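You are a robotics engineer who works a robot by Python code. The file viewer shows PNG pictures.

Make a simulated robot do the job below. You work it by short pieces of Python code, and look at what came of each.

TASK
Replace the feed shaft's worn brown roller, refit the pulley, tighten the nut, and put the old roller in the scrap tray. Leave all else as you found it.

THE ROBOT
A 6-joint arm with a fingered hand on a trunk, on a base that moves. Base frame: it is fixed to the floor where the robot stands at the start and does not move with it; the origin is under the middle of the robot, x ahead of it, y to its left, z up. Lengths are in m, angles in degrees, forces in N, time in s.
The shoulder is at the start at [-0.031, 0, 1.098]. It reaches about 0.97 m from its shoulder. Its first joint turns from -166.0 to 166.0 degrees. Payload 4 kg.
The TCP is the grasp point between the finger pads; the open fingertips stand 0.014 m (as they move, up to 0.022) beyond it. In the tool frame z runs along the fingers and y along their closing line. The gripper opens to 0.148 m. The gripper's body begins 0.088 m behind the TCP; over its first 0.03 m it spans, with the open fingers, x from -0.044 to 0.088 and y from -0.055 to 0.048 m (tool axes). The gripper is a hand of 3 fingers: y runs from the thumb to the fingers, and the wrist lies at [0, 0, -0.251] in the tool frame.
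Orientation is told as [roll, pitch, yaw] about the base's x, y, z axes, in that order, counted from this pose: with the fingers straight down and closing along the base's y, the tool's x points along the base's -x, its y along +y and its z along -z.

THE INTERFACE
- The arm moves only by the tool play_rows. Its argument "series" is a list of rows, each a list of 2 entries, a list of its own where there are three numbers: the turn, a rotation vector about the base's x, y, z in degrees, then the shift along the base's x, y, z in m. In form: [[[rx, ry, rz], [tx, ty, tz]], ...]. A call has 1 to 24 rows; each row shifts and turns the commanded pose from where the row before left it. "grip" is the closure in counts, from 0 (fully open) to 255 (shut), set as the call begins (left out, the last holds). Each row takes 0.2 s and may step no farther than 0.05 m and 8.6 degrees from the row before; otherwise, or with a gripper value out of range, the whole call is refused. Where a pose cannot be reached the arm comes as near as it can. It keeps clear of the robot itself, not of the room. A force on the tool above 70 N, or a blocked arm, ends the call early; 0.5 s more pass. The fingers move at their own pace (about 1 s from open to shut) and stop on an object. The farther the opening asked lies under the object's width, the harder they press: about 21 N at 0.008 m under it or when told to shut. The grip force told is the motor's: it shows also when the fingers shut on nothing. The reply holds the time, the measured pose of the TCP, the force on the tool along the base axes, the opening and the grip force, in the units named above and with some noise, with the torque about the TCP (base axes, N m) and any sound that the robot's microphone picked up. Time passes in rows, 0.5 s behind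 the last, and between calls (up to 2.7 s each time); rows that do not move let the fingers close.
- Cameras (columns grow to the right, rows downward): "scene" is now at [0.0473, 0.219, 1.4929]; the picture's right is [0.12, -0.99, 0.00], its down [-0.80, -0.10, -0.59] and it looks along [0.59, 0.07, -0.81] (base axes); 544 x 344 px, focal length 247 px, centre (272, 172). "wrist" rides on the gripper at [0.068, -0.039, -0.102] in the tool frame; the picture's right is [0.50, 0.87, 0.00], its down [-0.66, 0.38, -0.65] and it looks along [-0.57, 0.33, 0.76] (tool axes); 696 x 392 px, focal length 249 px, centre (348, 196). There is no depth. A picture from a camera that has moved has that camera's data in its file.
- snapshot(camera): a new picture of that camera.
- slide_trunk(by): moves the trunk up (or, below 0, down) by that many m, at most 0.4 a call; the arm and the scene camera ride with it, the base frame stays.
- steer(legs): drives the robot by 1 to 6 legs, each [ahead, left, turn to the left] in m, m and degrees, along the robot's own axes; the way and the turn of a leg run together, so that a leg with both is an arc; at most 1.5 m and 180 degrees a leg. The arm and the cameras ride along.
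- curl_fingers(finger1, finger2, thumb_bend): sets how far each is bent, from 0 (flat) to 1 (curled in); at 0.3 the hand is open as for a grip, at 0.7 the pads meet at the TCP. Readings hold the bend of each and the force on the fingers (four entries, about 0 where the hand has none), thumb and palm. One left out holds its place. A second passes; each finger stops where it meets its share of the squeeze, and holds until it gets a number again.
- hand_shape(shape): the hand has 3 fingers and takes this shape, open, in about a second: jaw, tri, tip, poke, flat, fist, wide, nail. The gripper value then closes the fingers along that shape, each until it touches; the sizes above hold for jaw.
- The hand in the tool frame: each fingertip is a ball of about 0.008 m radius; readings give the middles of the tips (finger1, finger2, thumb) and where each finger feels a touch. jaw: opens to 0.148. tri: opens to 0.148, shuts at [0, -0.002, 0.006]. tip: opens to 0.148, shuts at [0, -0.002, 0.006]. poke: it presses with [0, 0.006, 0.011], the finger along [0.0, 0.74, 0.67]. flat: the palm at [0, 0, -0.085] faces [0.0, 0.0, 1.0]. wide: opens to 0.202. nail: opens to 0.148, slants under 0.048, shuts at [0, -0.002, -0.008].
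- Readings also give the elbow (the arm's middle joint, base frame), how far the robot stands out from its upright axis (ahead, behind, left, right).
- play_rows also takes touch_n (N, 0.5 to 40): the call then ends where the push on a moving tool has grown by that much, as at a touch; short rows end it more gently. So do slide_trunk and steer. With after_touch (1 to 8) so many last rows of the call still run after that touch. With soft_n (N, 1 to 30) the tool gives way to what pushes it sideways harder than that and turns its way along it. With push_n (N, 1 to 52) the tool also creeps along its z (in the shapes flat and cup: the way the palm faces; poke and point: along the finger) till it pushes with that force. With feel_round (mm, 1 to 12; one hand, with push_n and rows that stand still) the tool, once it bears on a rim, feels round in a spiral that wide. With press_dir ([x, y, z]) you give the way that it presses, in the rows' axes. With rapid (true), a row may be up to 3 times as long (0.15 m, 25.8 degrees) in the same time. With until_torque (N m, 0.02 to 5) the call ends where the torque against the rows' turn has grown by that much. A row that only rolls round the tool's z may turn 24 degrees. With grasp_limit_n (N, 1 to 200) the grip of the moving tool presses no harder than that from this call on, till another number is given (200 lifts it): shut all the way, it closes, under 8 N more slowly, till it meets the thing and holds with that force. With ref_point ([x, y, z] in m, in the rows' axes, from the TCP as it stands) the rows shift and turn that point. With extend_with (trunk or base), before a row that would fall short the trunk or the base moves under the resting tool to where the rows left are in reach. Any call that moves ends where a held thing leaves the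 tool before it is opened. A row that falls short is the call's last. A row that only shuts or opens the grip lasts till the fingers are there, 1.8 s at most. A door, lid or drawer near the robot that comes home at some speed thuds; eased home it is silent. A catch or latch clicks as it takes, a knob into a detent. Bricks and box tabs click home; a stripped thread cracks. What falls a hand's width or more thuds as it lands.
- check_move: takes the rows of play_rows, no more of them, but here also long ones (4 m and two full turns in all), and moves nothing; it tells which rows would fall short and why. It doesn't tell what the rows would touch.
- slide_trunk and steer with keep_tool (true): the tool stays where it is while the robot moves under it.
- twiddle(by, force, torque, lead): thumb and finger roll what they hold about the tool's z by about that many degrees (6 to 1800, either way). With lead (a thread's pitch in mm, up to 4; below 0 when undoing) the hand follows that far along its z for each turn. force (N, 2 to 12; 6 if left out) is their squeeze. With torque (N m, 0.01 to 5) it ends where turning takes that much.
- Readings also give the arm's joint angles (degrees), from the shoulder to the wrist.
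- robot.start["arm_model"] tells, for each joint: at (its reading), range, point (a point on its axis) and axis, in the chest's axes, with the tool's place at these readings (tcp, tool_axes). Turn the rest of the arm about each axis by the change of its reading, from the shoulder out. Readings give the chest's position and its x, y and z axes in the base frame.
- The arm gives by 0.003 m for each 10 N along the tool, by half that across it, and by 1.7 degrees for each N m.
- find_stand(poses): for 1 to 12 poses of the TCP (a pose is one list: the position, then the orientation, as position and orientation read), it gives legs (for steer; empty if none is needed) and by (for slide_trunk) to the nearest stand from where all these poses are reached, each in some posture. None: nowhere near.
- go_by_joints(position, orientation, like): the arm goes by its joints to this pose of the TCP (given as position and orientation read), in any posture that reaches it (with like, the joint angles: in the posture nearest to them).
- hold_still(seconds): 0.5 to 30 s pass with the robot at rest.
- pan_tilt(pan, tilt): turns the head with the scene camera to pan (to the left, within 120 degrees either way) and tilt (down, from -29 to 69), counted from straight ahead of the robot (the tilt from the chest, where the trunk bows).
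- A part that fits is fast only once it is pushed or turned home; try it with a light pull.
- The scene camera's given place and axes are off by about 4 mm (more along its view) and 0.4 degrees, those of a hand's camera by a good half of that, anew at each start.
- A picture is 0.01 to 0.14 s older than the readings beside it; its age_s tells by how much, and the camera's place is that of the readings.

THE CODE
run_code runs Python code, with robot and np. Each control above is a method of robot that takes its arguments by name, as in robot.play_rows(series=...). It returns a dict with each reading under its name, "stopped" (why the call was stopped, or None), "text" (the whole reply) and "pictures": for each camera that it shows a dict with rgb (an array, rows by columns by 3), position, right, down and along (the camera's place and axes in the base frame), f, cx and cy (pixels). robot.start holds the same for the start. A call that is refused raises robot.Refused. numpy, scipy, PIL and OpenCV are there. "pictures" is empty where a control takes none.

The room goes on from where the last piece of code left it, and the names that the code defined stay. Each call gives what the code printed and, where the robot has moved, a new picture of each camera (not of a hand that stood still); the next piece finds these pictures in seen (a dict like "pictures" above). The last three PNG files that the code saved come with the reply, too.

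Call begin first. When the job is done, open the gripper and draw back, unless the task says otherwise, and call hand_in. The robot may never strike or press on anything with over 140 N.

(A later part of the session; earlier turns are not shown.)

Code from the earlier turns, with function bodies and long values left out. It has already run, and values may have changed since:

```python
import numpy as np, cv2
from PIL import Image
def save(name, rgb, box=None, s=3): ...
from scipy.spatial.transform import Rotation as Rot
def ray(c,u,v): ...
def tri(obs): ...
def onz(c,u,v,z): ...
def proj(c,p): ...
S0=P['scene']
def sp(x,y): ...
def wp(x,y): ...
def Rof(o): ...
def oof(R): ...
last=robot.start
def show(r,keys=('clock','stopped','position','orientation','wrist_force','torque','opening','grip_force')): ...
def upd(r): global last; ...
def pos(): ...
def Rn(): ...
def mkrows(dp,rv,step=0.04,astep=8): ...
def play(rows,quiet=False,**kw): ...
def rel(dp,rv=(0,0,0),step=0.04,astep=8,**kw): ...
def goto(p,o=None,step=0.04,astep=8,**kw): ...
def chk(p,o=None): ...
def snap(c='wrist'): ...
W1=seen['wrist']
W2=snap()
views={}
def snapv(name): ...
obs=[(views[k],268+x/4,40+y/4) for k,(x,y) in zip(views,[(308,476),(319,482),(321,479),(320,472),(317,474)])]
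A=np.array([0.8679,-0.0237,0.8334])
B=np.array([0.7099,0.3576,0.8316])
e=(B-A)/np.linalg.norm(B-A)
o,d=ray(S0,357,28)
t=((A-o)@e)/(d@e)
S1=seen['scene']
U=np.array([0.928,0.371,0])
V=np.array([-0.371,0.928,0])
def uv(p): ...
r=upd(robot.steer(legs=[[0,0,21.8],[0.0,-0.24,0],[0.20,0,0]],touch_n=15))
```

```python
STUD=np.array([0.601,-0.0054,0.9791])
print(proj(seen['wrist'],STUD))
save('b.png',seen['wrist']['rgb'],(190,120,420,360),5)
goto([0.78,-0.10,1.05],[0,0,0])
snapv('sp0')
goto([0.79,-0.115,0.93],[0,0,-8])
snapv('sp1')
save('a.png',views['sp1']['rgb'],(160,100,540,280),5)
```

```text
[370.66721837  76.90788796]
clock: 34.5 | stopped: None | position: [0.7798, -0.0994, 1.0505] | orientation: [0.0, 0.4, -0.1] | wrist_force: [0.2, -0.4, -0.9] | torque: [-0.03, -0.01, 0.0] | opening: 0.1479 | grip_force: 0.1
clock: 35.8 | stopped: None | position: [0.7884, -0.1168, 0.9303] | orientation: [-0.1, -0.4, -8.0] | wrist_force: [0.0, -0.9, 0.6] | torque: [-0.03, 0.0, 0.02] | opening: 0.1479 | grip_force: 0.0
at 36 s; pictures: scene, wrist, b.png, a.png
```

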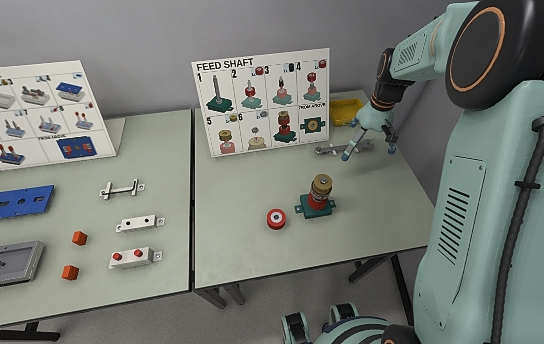

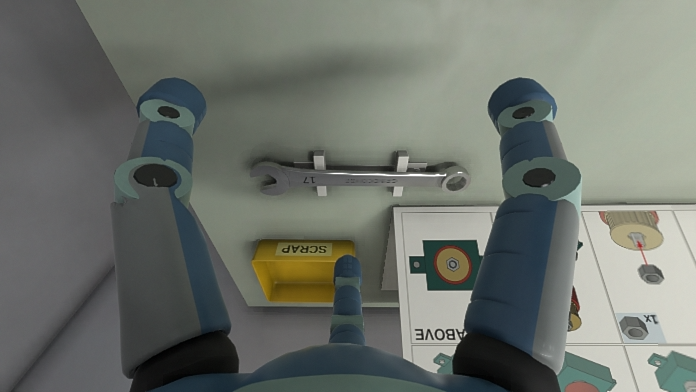

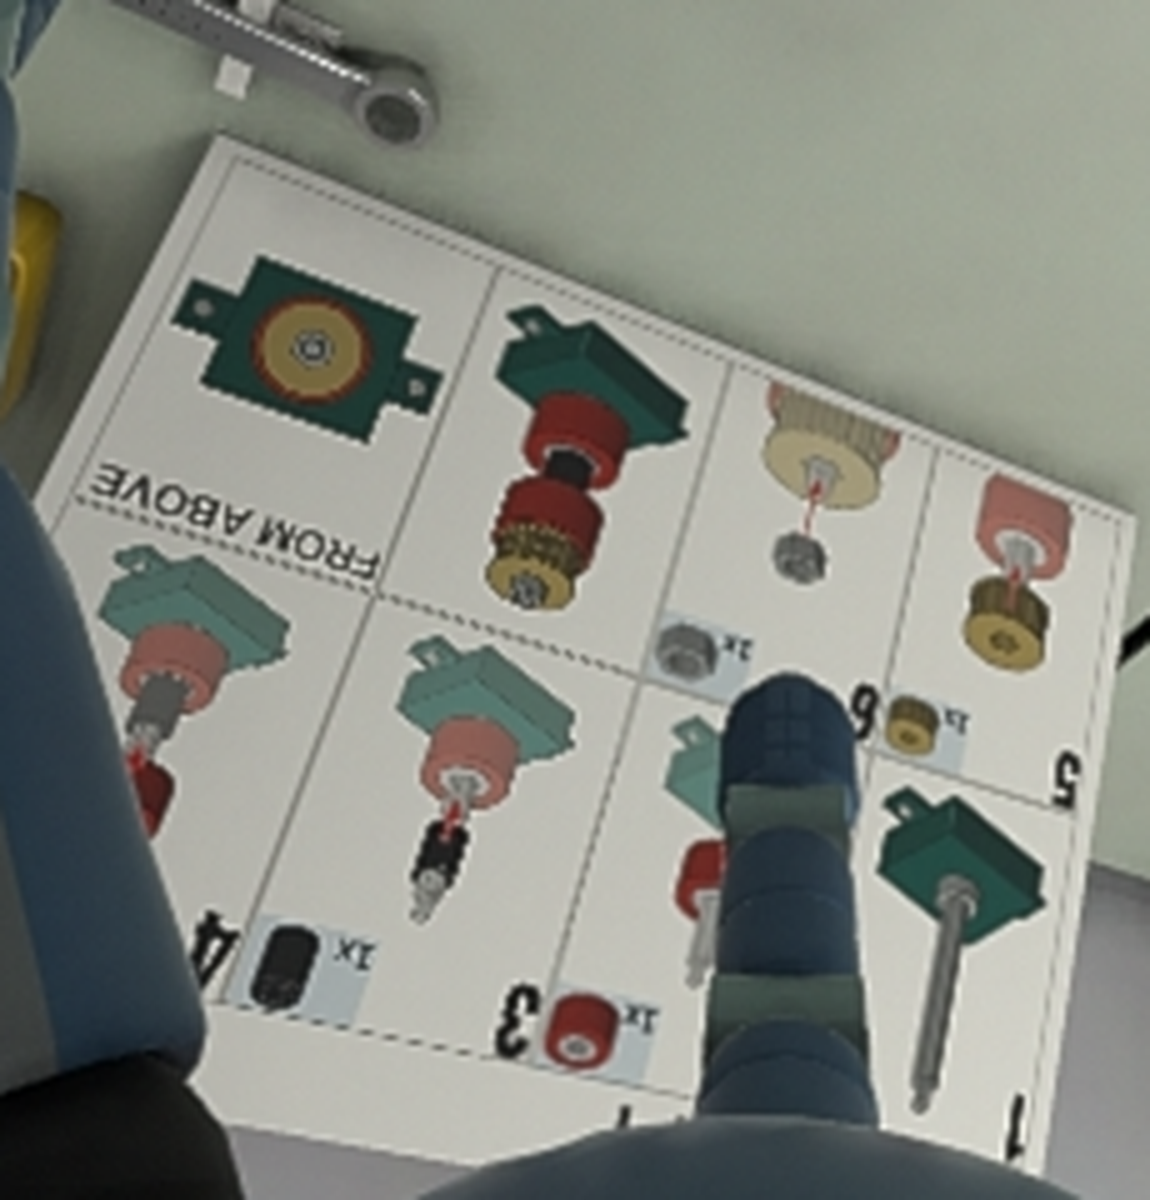

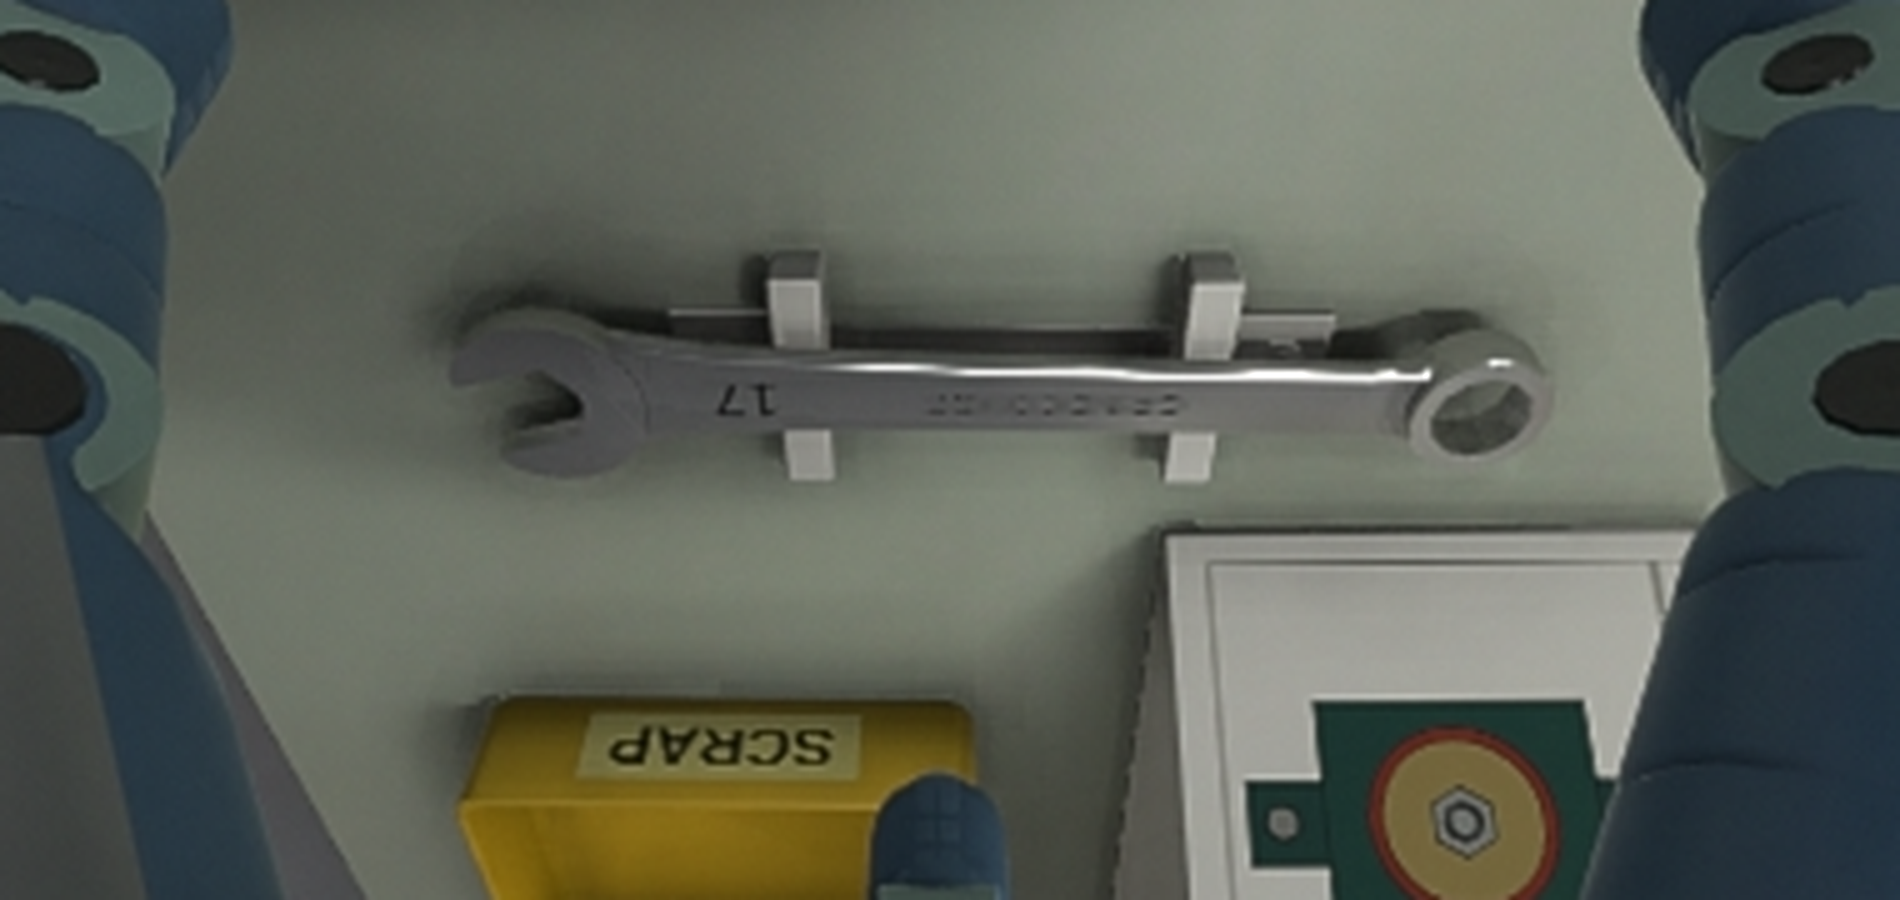

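```python
def UV(u,v,z): return U*u+V*v+np.array([0,0,z])
goto(UV(0.72,-0.32,0.89),[0,0,-8]); snapv('sp2')
goto(UV(0.73,-0.44,0.89),[0,0,-8]); snapv('sp3')
goto(UV(0.73,-0.39,0.90),[0,0,-68],astep=15); snapv('sp4')
save('a.png',views['sp2']['rgb'],(200,90,500,220),6)
save('b.png',views['sp3']['rgb'],(200,80,500,210),6)
save('c.png',views['sp4']['rgb'],(200,20,500,260),5)
```

```text
clock: 36.8 | stopped: None | position: [0.7865, -0.0273, 0.89] | orientation: [0.1, -0.3, -8.0] | wrist_force: [0.0, -0.1, -0.2] | torque: [0.03, -0.01, 0.01] | opening: 0.1479 | grip_force: 0.0
clock: 38.1 | stopped: None | position: [0.8413, -0.1392, 0.8895] | orientation: [0.0, 0.3, -7.8] | wrist_force: [-0.6, -0.3, -0.4] | torque: [0.02, 0.03, 0.0] | opening: 0.1479 | grip_force: 0.0
Traceback (most recent call last):
  File "code10", line 5, in <module>
    goto(UV(0.73,-0.39,0.90),[0,0,-68],astep=15); snapv('sp4')
    ~~~~^^^^^^^^^^^^^^^^^^^^^^^^^^^^^^^^^^^^^^^^
  File "code3", line 29, in goto
    return rel(np.array(p)-pos(),rv,step,astep,**kw)
  File "code3", line 26, in rel
    return play(mkrows(dp,rv,step,astep),**kw)
  File "code3", line 21, in play
    r=upd(robot.play_rows(series=rows[i:i+24],**kw))
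          ~~~~~~~~~~~~~~~^^^^^^^^^^^^^^^^^^^^^^^^^^
Refused: row 1 steps farther than a row can; nothing moved
at 38 s; pictures: scene, wrist
```

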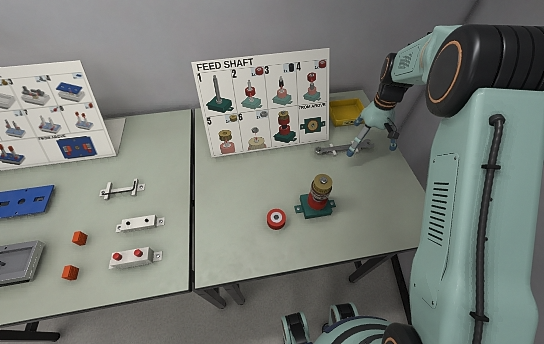

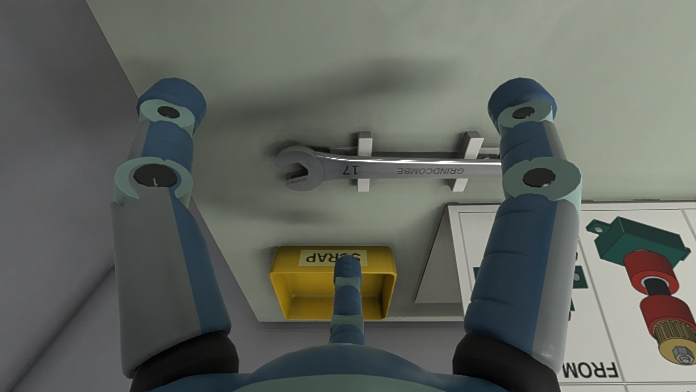

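```python
goto(UV(0.73,-0.39,0.90),[0,0,-68]); snapv('sp4')
save('a.png',views['sp2']['rgb'],(200,90,500,220),6)
save('b.png',views['sp3']['rgb'],(200,100,500,230),6)
save('c.png',views['sp4']['rgb'],(200,20,500,260),5)
```

```text
clock: 40.0 | stopped: None | position: [0.8232, -0.0915, 0.9005] | orientation: [-0.1, -0.2, -68.3] | wrist_force: [-0.3, 1.3, -0.2] | torque: [-0.01, 0.01, 0.0] | opening: 0.1479 | grip_force: 0.1
at 40 s; pictures: scene, wrist, a.png, b.png, c.png
```

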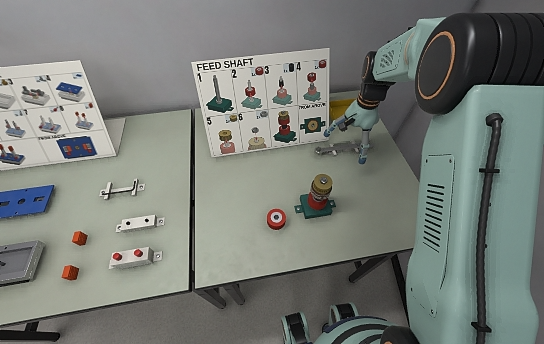

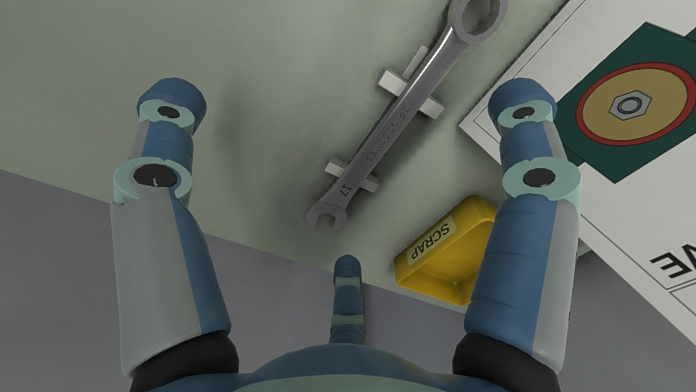

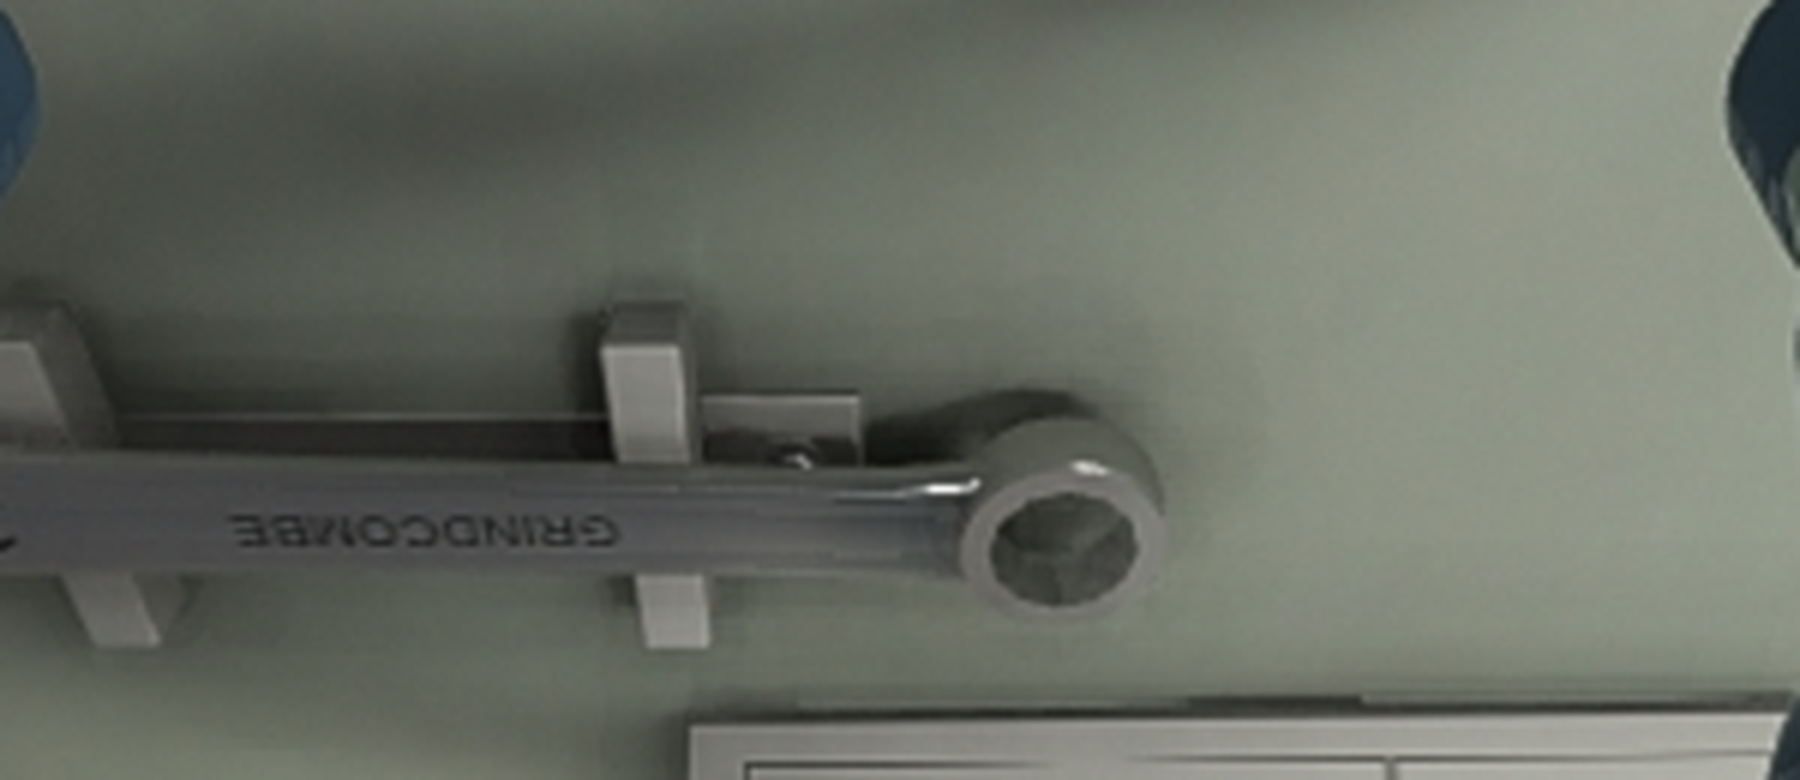

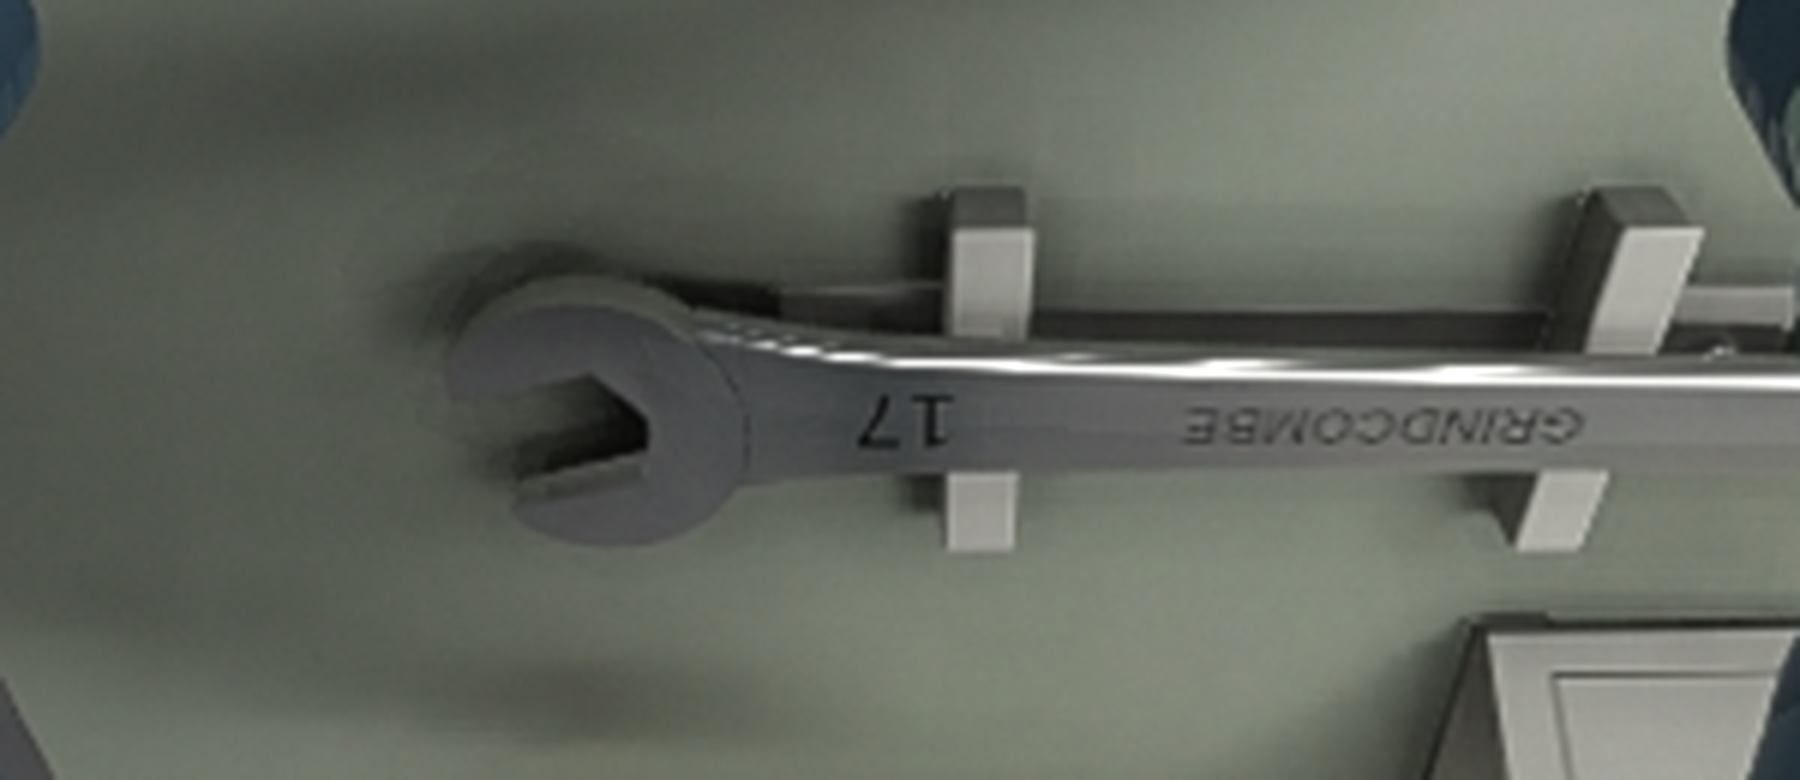

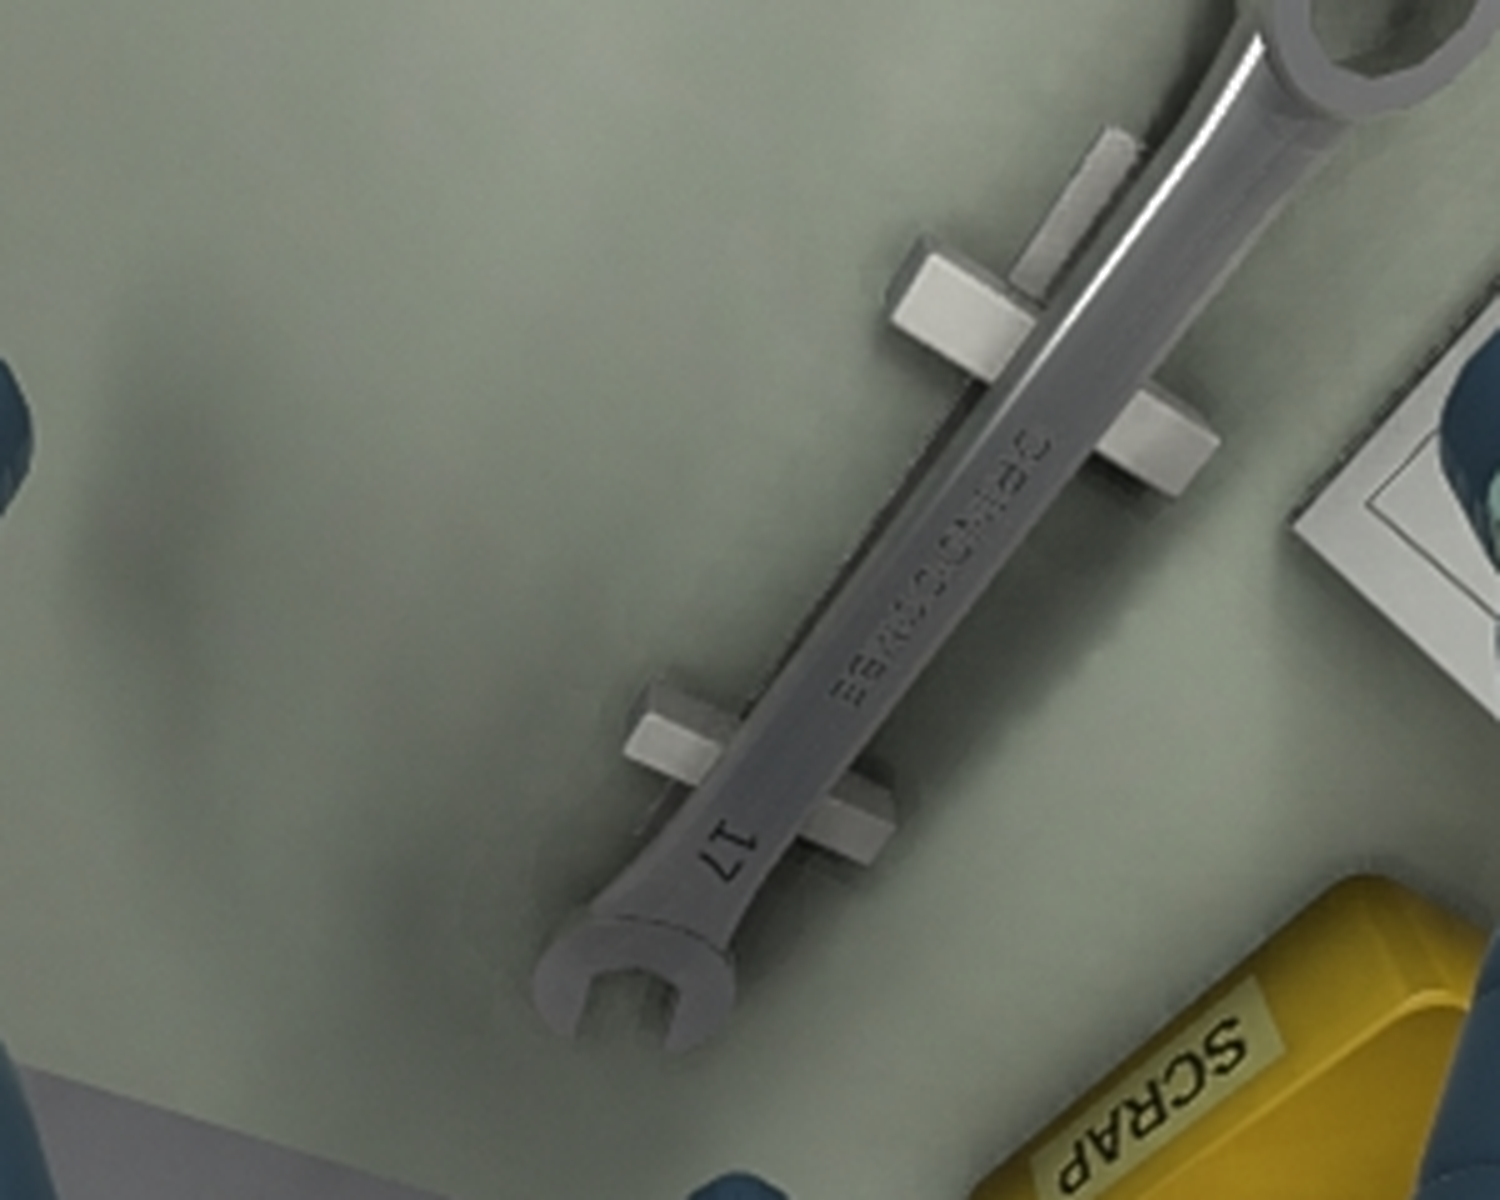

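```python
crops={'sp1':(160,100,5),'sp2':(200,90,6),'sp3':(200,100,6),'sp4':(200,20,5)}
def ob(k,x,y):
    a,b,s=crops[k];return (views[k],a+x/s,b+y/s)
pts={
'ring':[ob('sp1',1481,418),ob('sp2',1064,549)],
'Rnear_j':[ob('sp1',1188,283),ob('sp2',603,346),ob('sp3',1625,229),ob('sp4',891,318)],
'Rnear_r':[ob('sp1',1243,283),ob('sp2',679,346),ob('sp3',1703,229),ob('sp4',932,254)],
'Rfar_j':[ob('sp1',1165,480),ob('sp2',647,647),ob('sp3',1516,550),ob('sp4',1176,497)],
'Lnear_j':[ob('sp1',768,281),ob('sp3',953,230),ob('sp4',623,750)],
'Lfar_j':[ob('sp1',789,478),ob('sp3',947,549),ob('sp4',873,864)],
'one':[ob('sp1',762,400),ob('sp3',930,420),ob('sp4',735,835)],
'jawv':[ob('sp1',537,373),ob('sp3',590,374)],
'G':[ob('sp2',605,531),ob('sp3',1567,426),ob('sp4',1032,442)],
'card':[ob('sp1',1168,537),ob('sp2',692,728),ob('sp3',1488,634),ob('sp4',1293,526)],
'restbase':[ob('sp2',612,303),ob('sp3',1592,188),ob('sp1',1186,254)],
}
for k,o in pts.items():
    p,e=tri(o);print(k,p,np.round([p@U,p@V],4),e)
def ortho(c,center,z,size=0.06,res=0.0001,ang=0):
    # top-down view: image up = direction ang (deg) , right = ang-90
    n=int(size/res) if np.isscalar(size) else None
    w,h=(n,n) if n else (int(size[0]/res),int(size[1]/res))
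    a=np.radians(ang);up=np.array([np.cos(a),np.sin(a),0]);rt=np.array([np.sin(a),-np.cos(a),0])
    X,Y=np.meshgrid((np.arange(w)-w/2+.5)*res,(np.arange(h)-h/2+.5)*res)
    Pw=np.array([center[0],center[1],z])+X[...,None]*rt-Y[...,None]*up-c['position']
    Z=Pw@c['along']
    mu=c['cx']+c['f']*(Pw@c['right'])/Z-.5;mv=c['cy']+c['f']*(Pw@c['down'])/Z-.5
    return cv2.remap(np.ascontiguousarray(c['rgb']).astype(np.uint8),mu.astype(np.float32),mv.astype(np.float32),cv2.INTER_CUBIC)
def grid(im,res,step=0.01,col=(0,255,255)):
    im=im.copy();h,w=im.shape[:2];s=step/res
    for i in range(-int(w/2/s),int(w/2/s)+1):
        for j in range(-int(h/2/s),int(h/2/s)+1):
            cv2.drawMarker(im,(int(w/2+i*s),int(h/2+j*s)),(255,0,0) if i==j==0 else col,cv2.MARKER_CROSS,9,1)
    return im
cc=UV(0.752,-0.385,0)
ims=[grid(ortho(views[k],cc,0.8415,(0.23,0.055),0.000125,21.8),0.000125) for k in ('sp1','sp2','sp3')]
Image.fromarray(np.vstack(ims)).save('a.png')
```

```text
ring [0.8173 0.0089 0.8378] [ 0.7618 -0.295 ] [0.0006 0.0006]
Rnear_j [ 0.8137 -0.0566  0.8328] [ 0.7341 -0.3544] [0.0015 0.0014 0.0005 0.0008]
Rnear_r [ 0.81   -0.048   0.8332] [ 0.7339 -0.3451] [0.0008 0.0013 0.0001 0.0009]
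Rfar_j [ 0.8585 -0.0379  0.8334] [ 0.7826 -0.3537] [0.0006 0.0012 0.0003 0.0009]
Lnear_j [ 0.8427 -0.1302  0.834 ] [ 0.7337 -0.4335] [0.0005 0.0002 0.0005]
Lfar_j [ 0.8882 -0.1116  0.8337] [ 0.7828 -0.4331] [0.0007 0.0006 0.0003]
one [ 0.8648 -0.1239  0.84  ] [ 0.7566 -0.4358] [0.0008 0.0002 0.0007]
jawv [ 0.8661 -0.1648  0.8514] [ 0.7426 -0.4743] [0.0001 0.0001]
G [ 0.8358 -0.0494  0.8395] [ 0.7573 -0.3559] [0.0013 0.0004 0.0012]
card [ 0.8775 -0.0259  0.8273] [ 0.8047 -0.3496] [0.0008 0.0012 0.0002 0.0009]
restbase [ 0.8141 -0.0559  0.8215] [ 0.7347 -0.3539] [0.0005 0.0004 0.0008]
at 40 s; pictures: a.png
```

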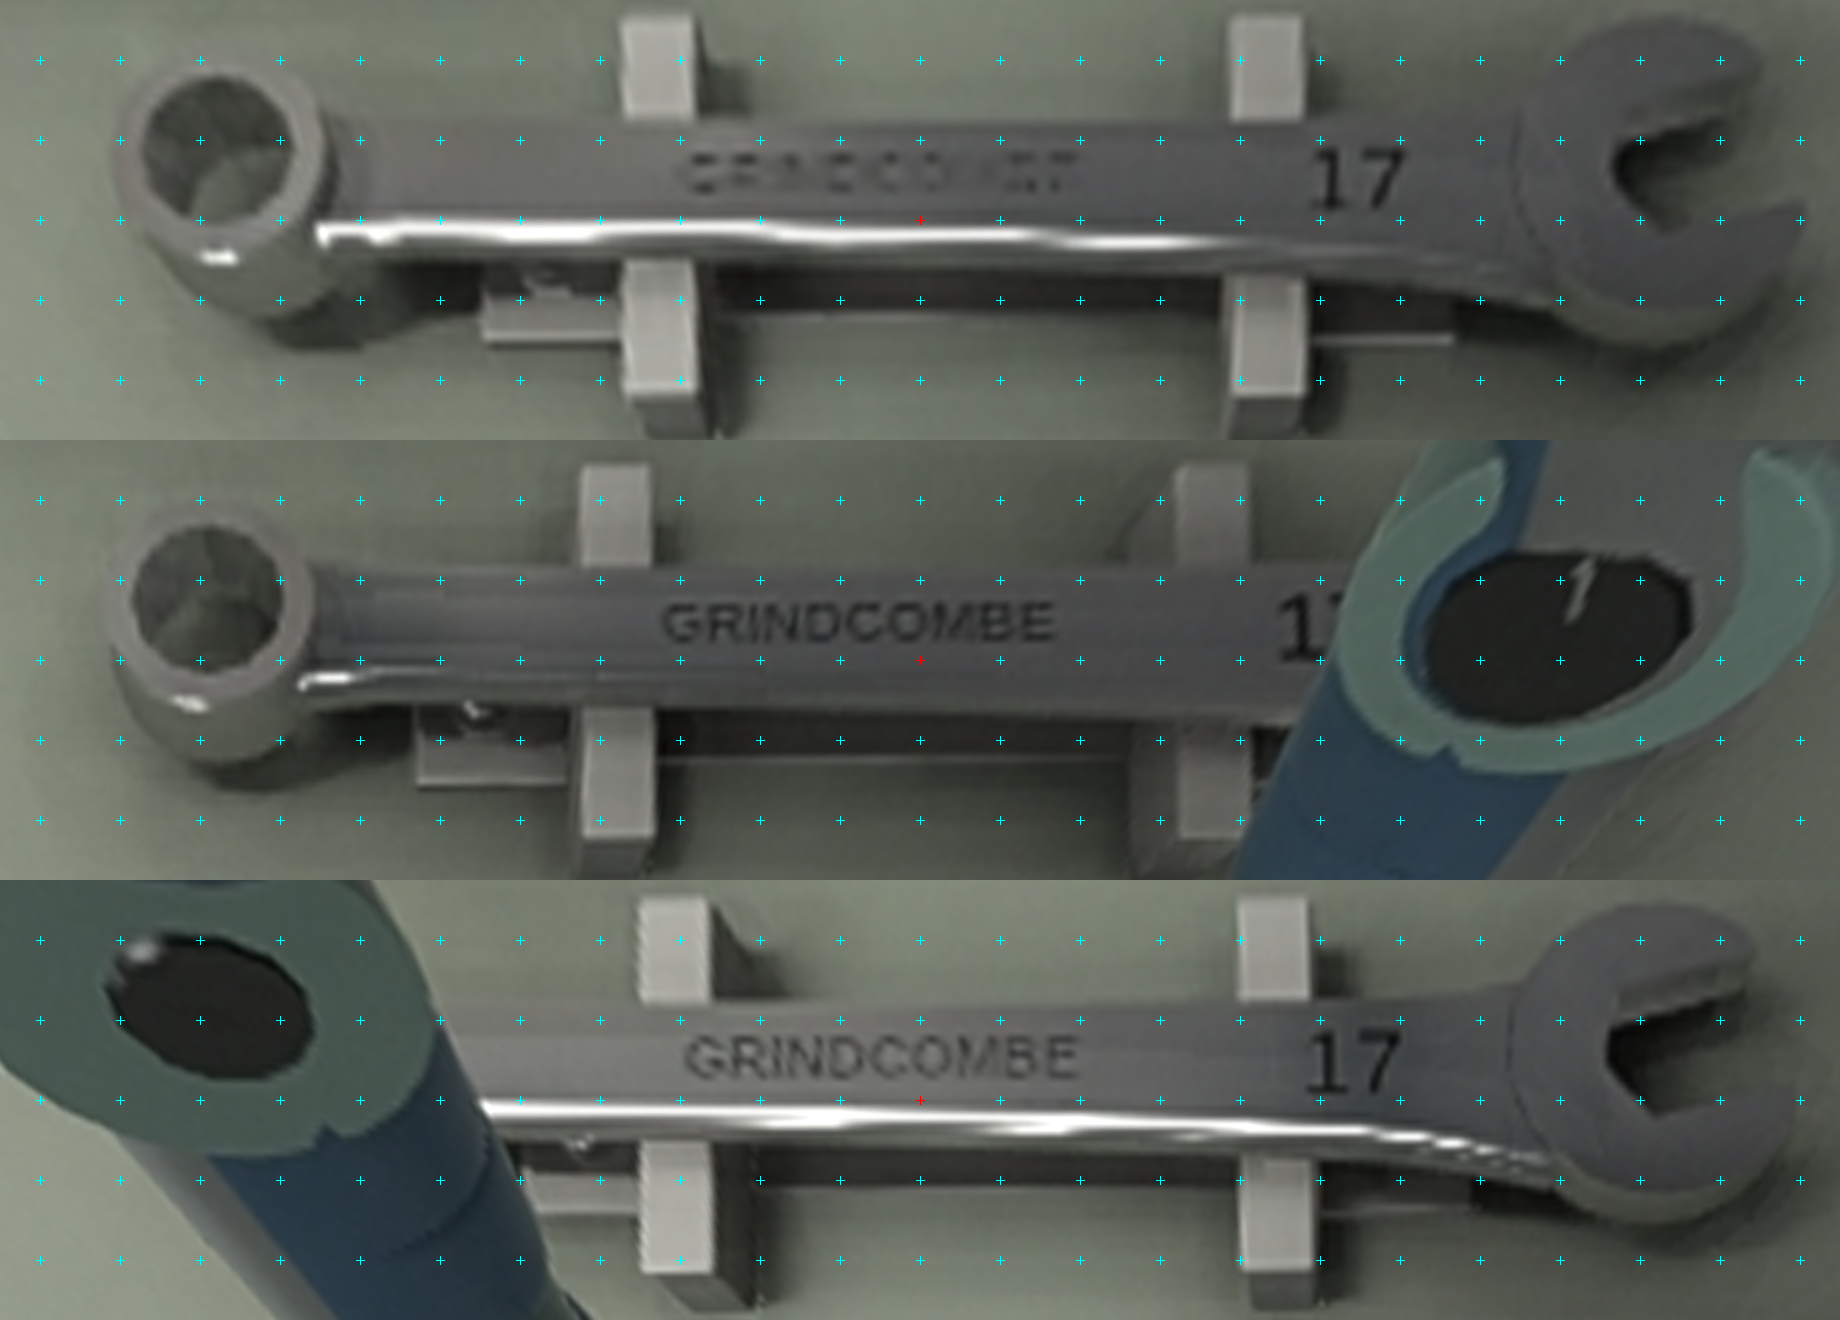

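```python
def tilted(yaw,tilt):
    a=np.radians(yaw+30);d=np.array([np.cos(a),np.sin(a),0])
    ax=np.cross(np.array([0,0,-1.]),d)
    R=Rot.from_rotvec(ax*np.radians(tilt)).as_matrix()@Rof([0,0,yaw])
    return oof(R),d
o,d=tilted(60,28)
p=STUD-d*0.135;p[2]=0.90
print(p,o,uv(p))
goto(UV(0.62,-0.40,1.05),[0,0,0])
chk(p,o)
goto([p[0],p[1],1.03],o)
goto(p,o)
snapv('side1')
save('a.png',views['side1']['rgb'],(268,90,428,290),6)
```

```text
[ 0.601  -0.1404  0.9   ] [ 14.8879756  -23.98981855  56.81974364] [ 0.506 -0.353  0.9  ]
clock: 42.3 | stopped: None | position: [0.7231, -0.1407, 1.0502] | orientation: [0.2, -0.2, 0.4] | wrist_force: [-0.6, -0.1, -0.1] | torque: [0.0, -0.01, -0.02] | opening: 0.1479 | grip_force: 0.0
would fall short: row 4, 5 (row 4: joint 6 at its end (1 is at the shoulder); short by 0.018 m and 6.0 degrees; another posture of the arm reaches the last pose; with extend_with the robot looks for a place from which the rows are in reach)
fingertips at the last pose, as now bent (base frame): [[0.531, -0.173, 0.876], [0.602, -0.064, 0.933], [0.673, -0.174, 0.875]]
clock: 44.2 | stopped: None | position: [0.6252, -0.1399, 1.0334] | orientation: [13.8, -18.0, 46.1] | wrist_force: [-0.7, 0.8, 0.7] | torque: [-0.03, 0.05, 0.02] | opening: 0.1479 | grip_force: 0.1
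clock: 44.6 | stopped: None | position: [0.6249, -0.1389, 1.03] | orientation: [13.8, -18.0, 46.0] | wrist_force: [-0.3, 0.1, -0.3] | torque: [0.0, -0.01, -0.01] | opening: 0.1479 | grip_force: 0.1
at 45 s; pictures: scene, wrist, a.png
```

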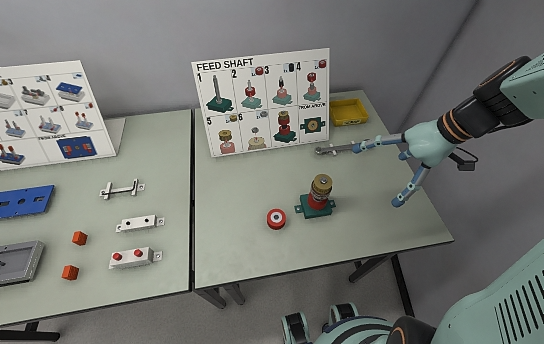

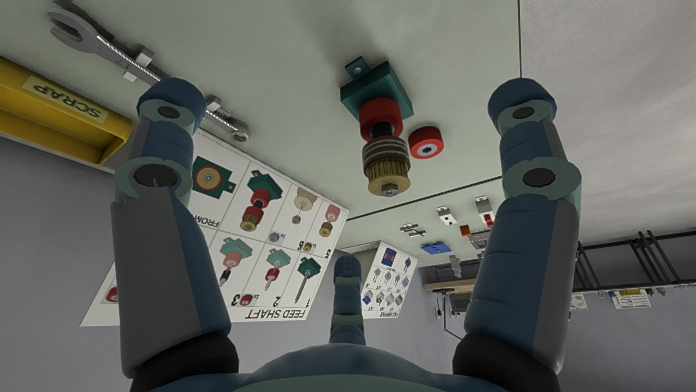

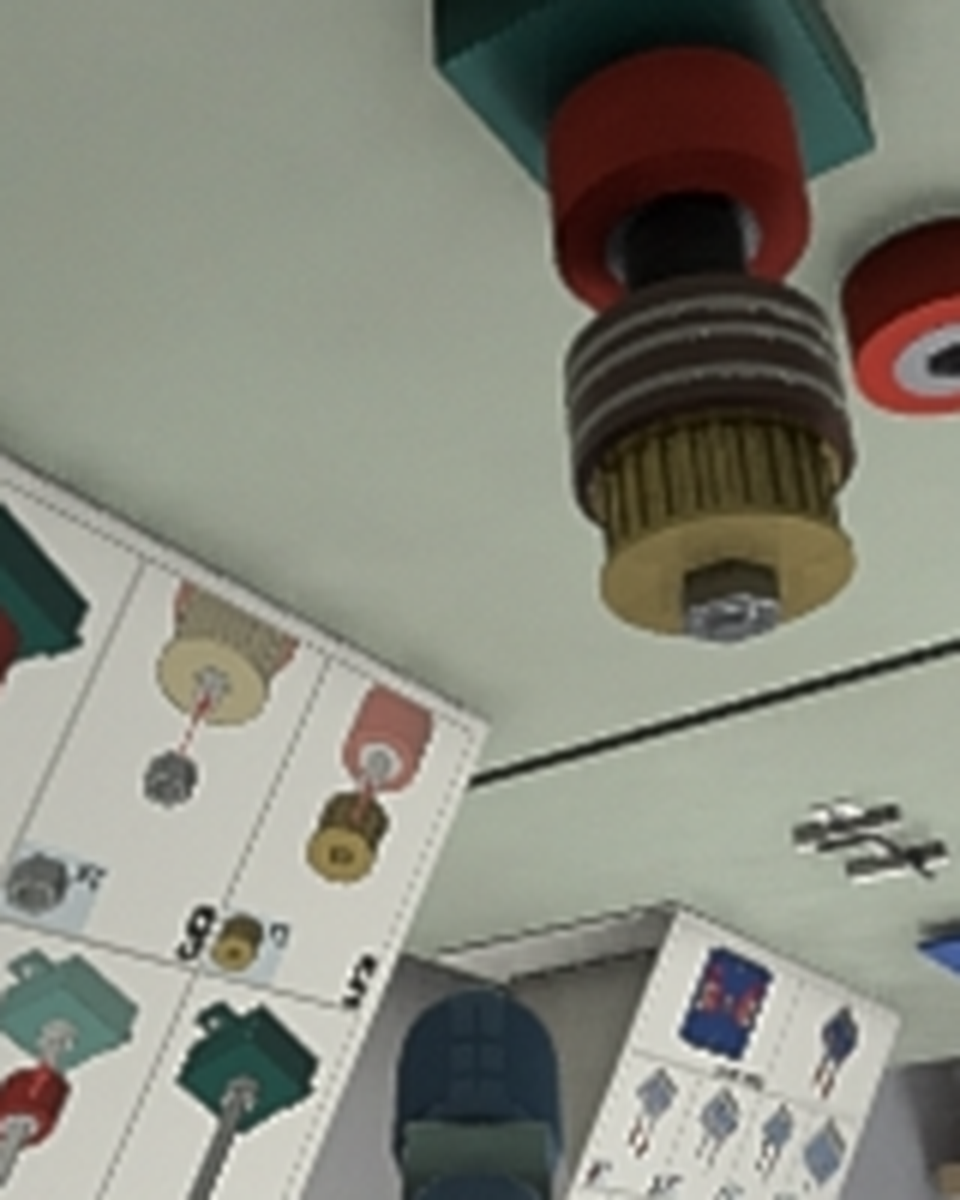

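```python
print(last['joint angles'],last['text'][-400:])
def ok(p,o):
    rv=Rot.from_matrix(Rof(o)@Rn().T).as_rotvec(degrees=True)
    r=robot.check_move(series=mkrows(np.array(p)-pos(),rv,0.06,15)[:24]);
    return 'fall short' not in r['text'], r['text']
o,d=tilted(35,20)
p=STUD-d*0.125;p[2]=0.895
print(ok(p,o))
if ok(p,o)[0]:
    goto([p[0],p[1],1.02],o)
    goto(p,o)
    snapv('side2')
    save('a.png',views['side2']['rgb'],(268,110,428,290),6)
```

```text
[35.6, 1.5, 0.0, 122.6, 33.2, 57.1, -172.4] is at the shoulder); short by 0.031 m and 3.0 degrees)
joints allow a turn about the tool's z of: [340.0, 0.0]
trunk travel left (down, up): [-0.25, 0.067]
robot x, y, heading: [0.2741, -0.1434, 21.7]
stands out: [0.387, 0.293, 0.345, 0.271]
chest position: [0.2169, -0.1707, 1.1025]
chest axes: [[0.9178, 0.3658, -0.1543], [-0.3702, 0.929, 0.0], [0.1433, 0.0571, 0.988]]
head pan, tilt: [-9.9, 55.1]
(False, 'would fall short: row 2, 3 (row 2: joint 6 at its end (1 is at the shoulder); short by 0.054 m and 4.0 degrees; the last pose is in reach with the trunk moved by -0.05 m; with extend_with the robot looks for a place from which the rows are in reach)\nfingertips at the last pose, as now bent (base frame): [[0.467, -0.122, 0.877], [0.58, -0.047, 0.918], [0.596, -0.182, 0.876]]')
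at 45 s; pictures: scene, wrist
```

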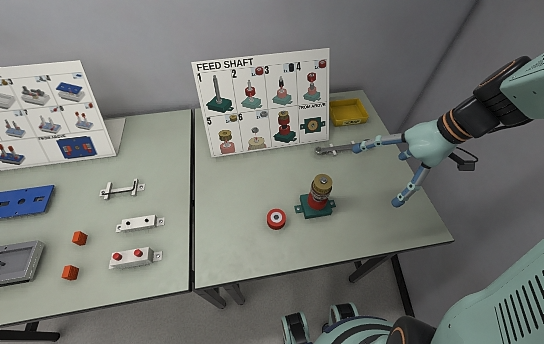

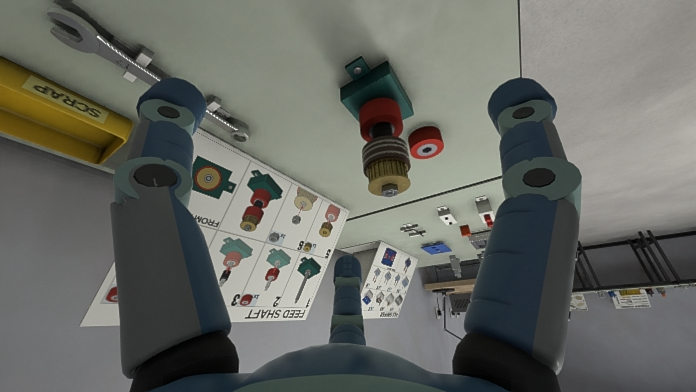

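```python
goto([0.601,-0.0054,1.05],[0,0,20])
goto([0.601,-0.0054,1.0],[0,0,20]); snapv('n20')
for y in (-40,-100,-160):
    rel([0,0,0],[0,0,-60],astep=15); snapv(f'n{y}')
def circ(c,ctr,z,r,n=90):
    t=np.linspace(0,2*np.pi,n)
    return np.array([proj(c,[ctr[0]+r*np.cos(a),ctr[1]+r*np.sin(a),z]) for a in t])
def overlay(c,box,s,curves=(),marks=()):
    im=cv2.resize(np.array(c['rgb'])[box[1]:box[3],box[0]:box[2]].astype(np.uint8),None,fx=s,fy=s,interpolation=cv2.INTER_CUBIC)
    for cu in curves:
        for q in cu:
            cv2.circle(im,(int((q[0]-box[0])*s),int((q[1]-box[1])*s)),1,(0,255,255),-1)
    for q in marks:
        cv2.drawMarker(im,(int((q[0]-box[0])*s),int((q[1]-box[1])*s)),(255,0,255),cv2.MARKER_CROSS,14,1)
    return im
ims=[overlay(views[k],(298,100,398,190),8,[circ(views[k],STUD,0.9675,0.021)],[proj(views[k],STUD)]) for k in ('n20','n-40','n-100','n-160')]
Image.fromarray(np.vstack([np.hstack(ims[:2]),np.hstack(ims[2:])])).save('a.png')
```

```text
clock: 46.0 | stopped: None | position: [0.6004, -0.0062, 1.0507] | orientation: [-0.3, 0.3, 19.9] | wrist_force: [0.0, -0.2, -0.1] | torque: [0.03, -0.05, 0.03] | opening: 0.1479 | grip_force: 0.0
clock: 46.8 | stopped: None | position: [0.6011, -0.0064, 1.0003] | orientation: [0.5, 0.2, 20.0] | wrist_force: [0.6, 0.7, 0.4] | torque: [0.0, -0.01, 0.0] | opening: 0.1479 | grip_force: 0.1
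clock: 48.1 | stopped: None | position: [0.6005, -0.0058, 0.9998] | orientation: [0.5, -0.1, -40.0] | wrist_force: [0.0, -0.2, 0.7] | torque: [0.0, 0.01, -0.03] | opening: 0.1479 | grip_force: 0.1
clock: 49.3 | stopped: None | position: [0.6003, -0.0055, 0.9998] | orientation: [0.4, -0.2, -99.9] | wrist_force: [-0.4, -0.2, -0.4] | torque: [-0.02, 0.04, 0.0] | opening: 0.1479 | grip_force: 0.0
clock: 50.4 | stopped: None | position: [0.6, -0.0056, 0.9999] | orientation: [0.4, -0.4, -160.1] | wrist_force: [-0.2, -1.1, 0.4] | torque: [0.0, 0.04, 0.03] | opening: 0.1479 | grip_force: 0.0
at 50 s; pictures: scene, wrist, a.png
```

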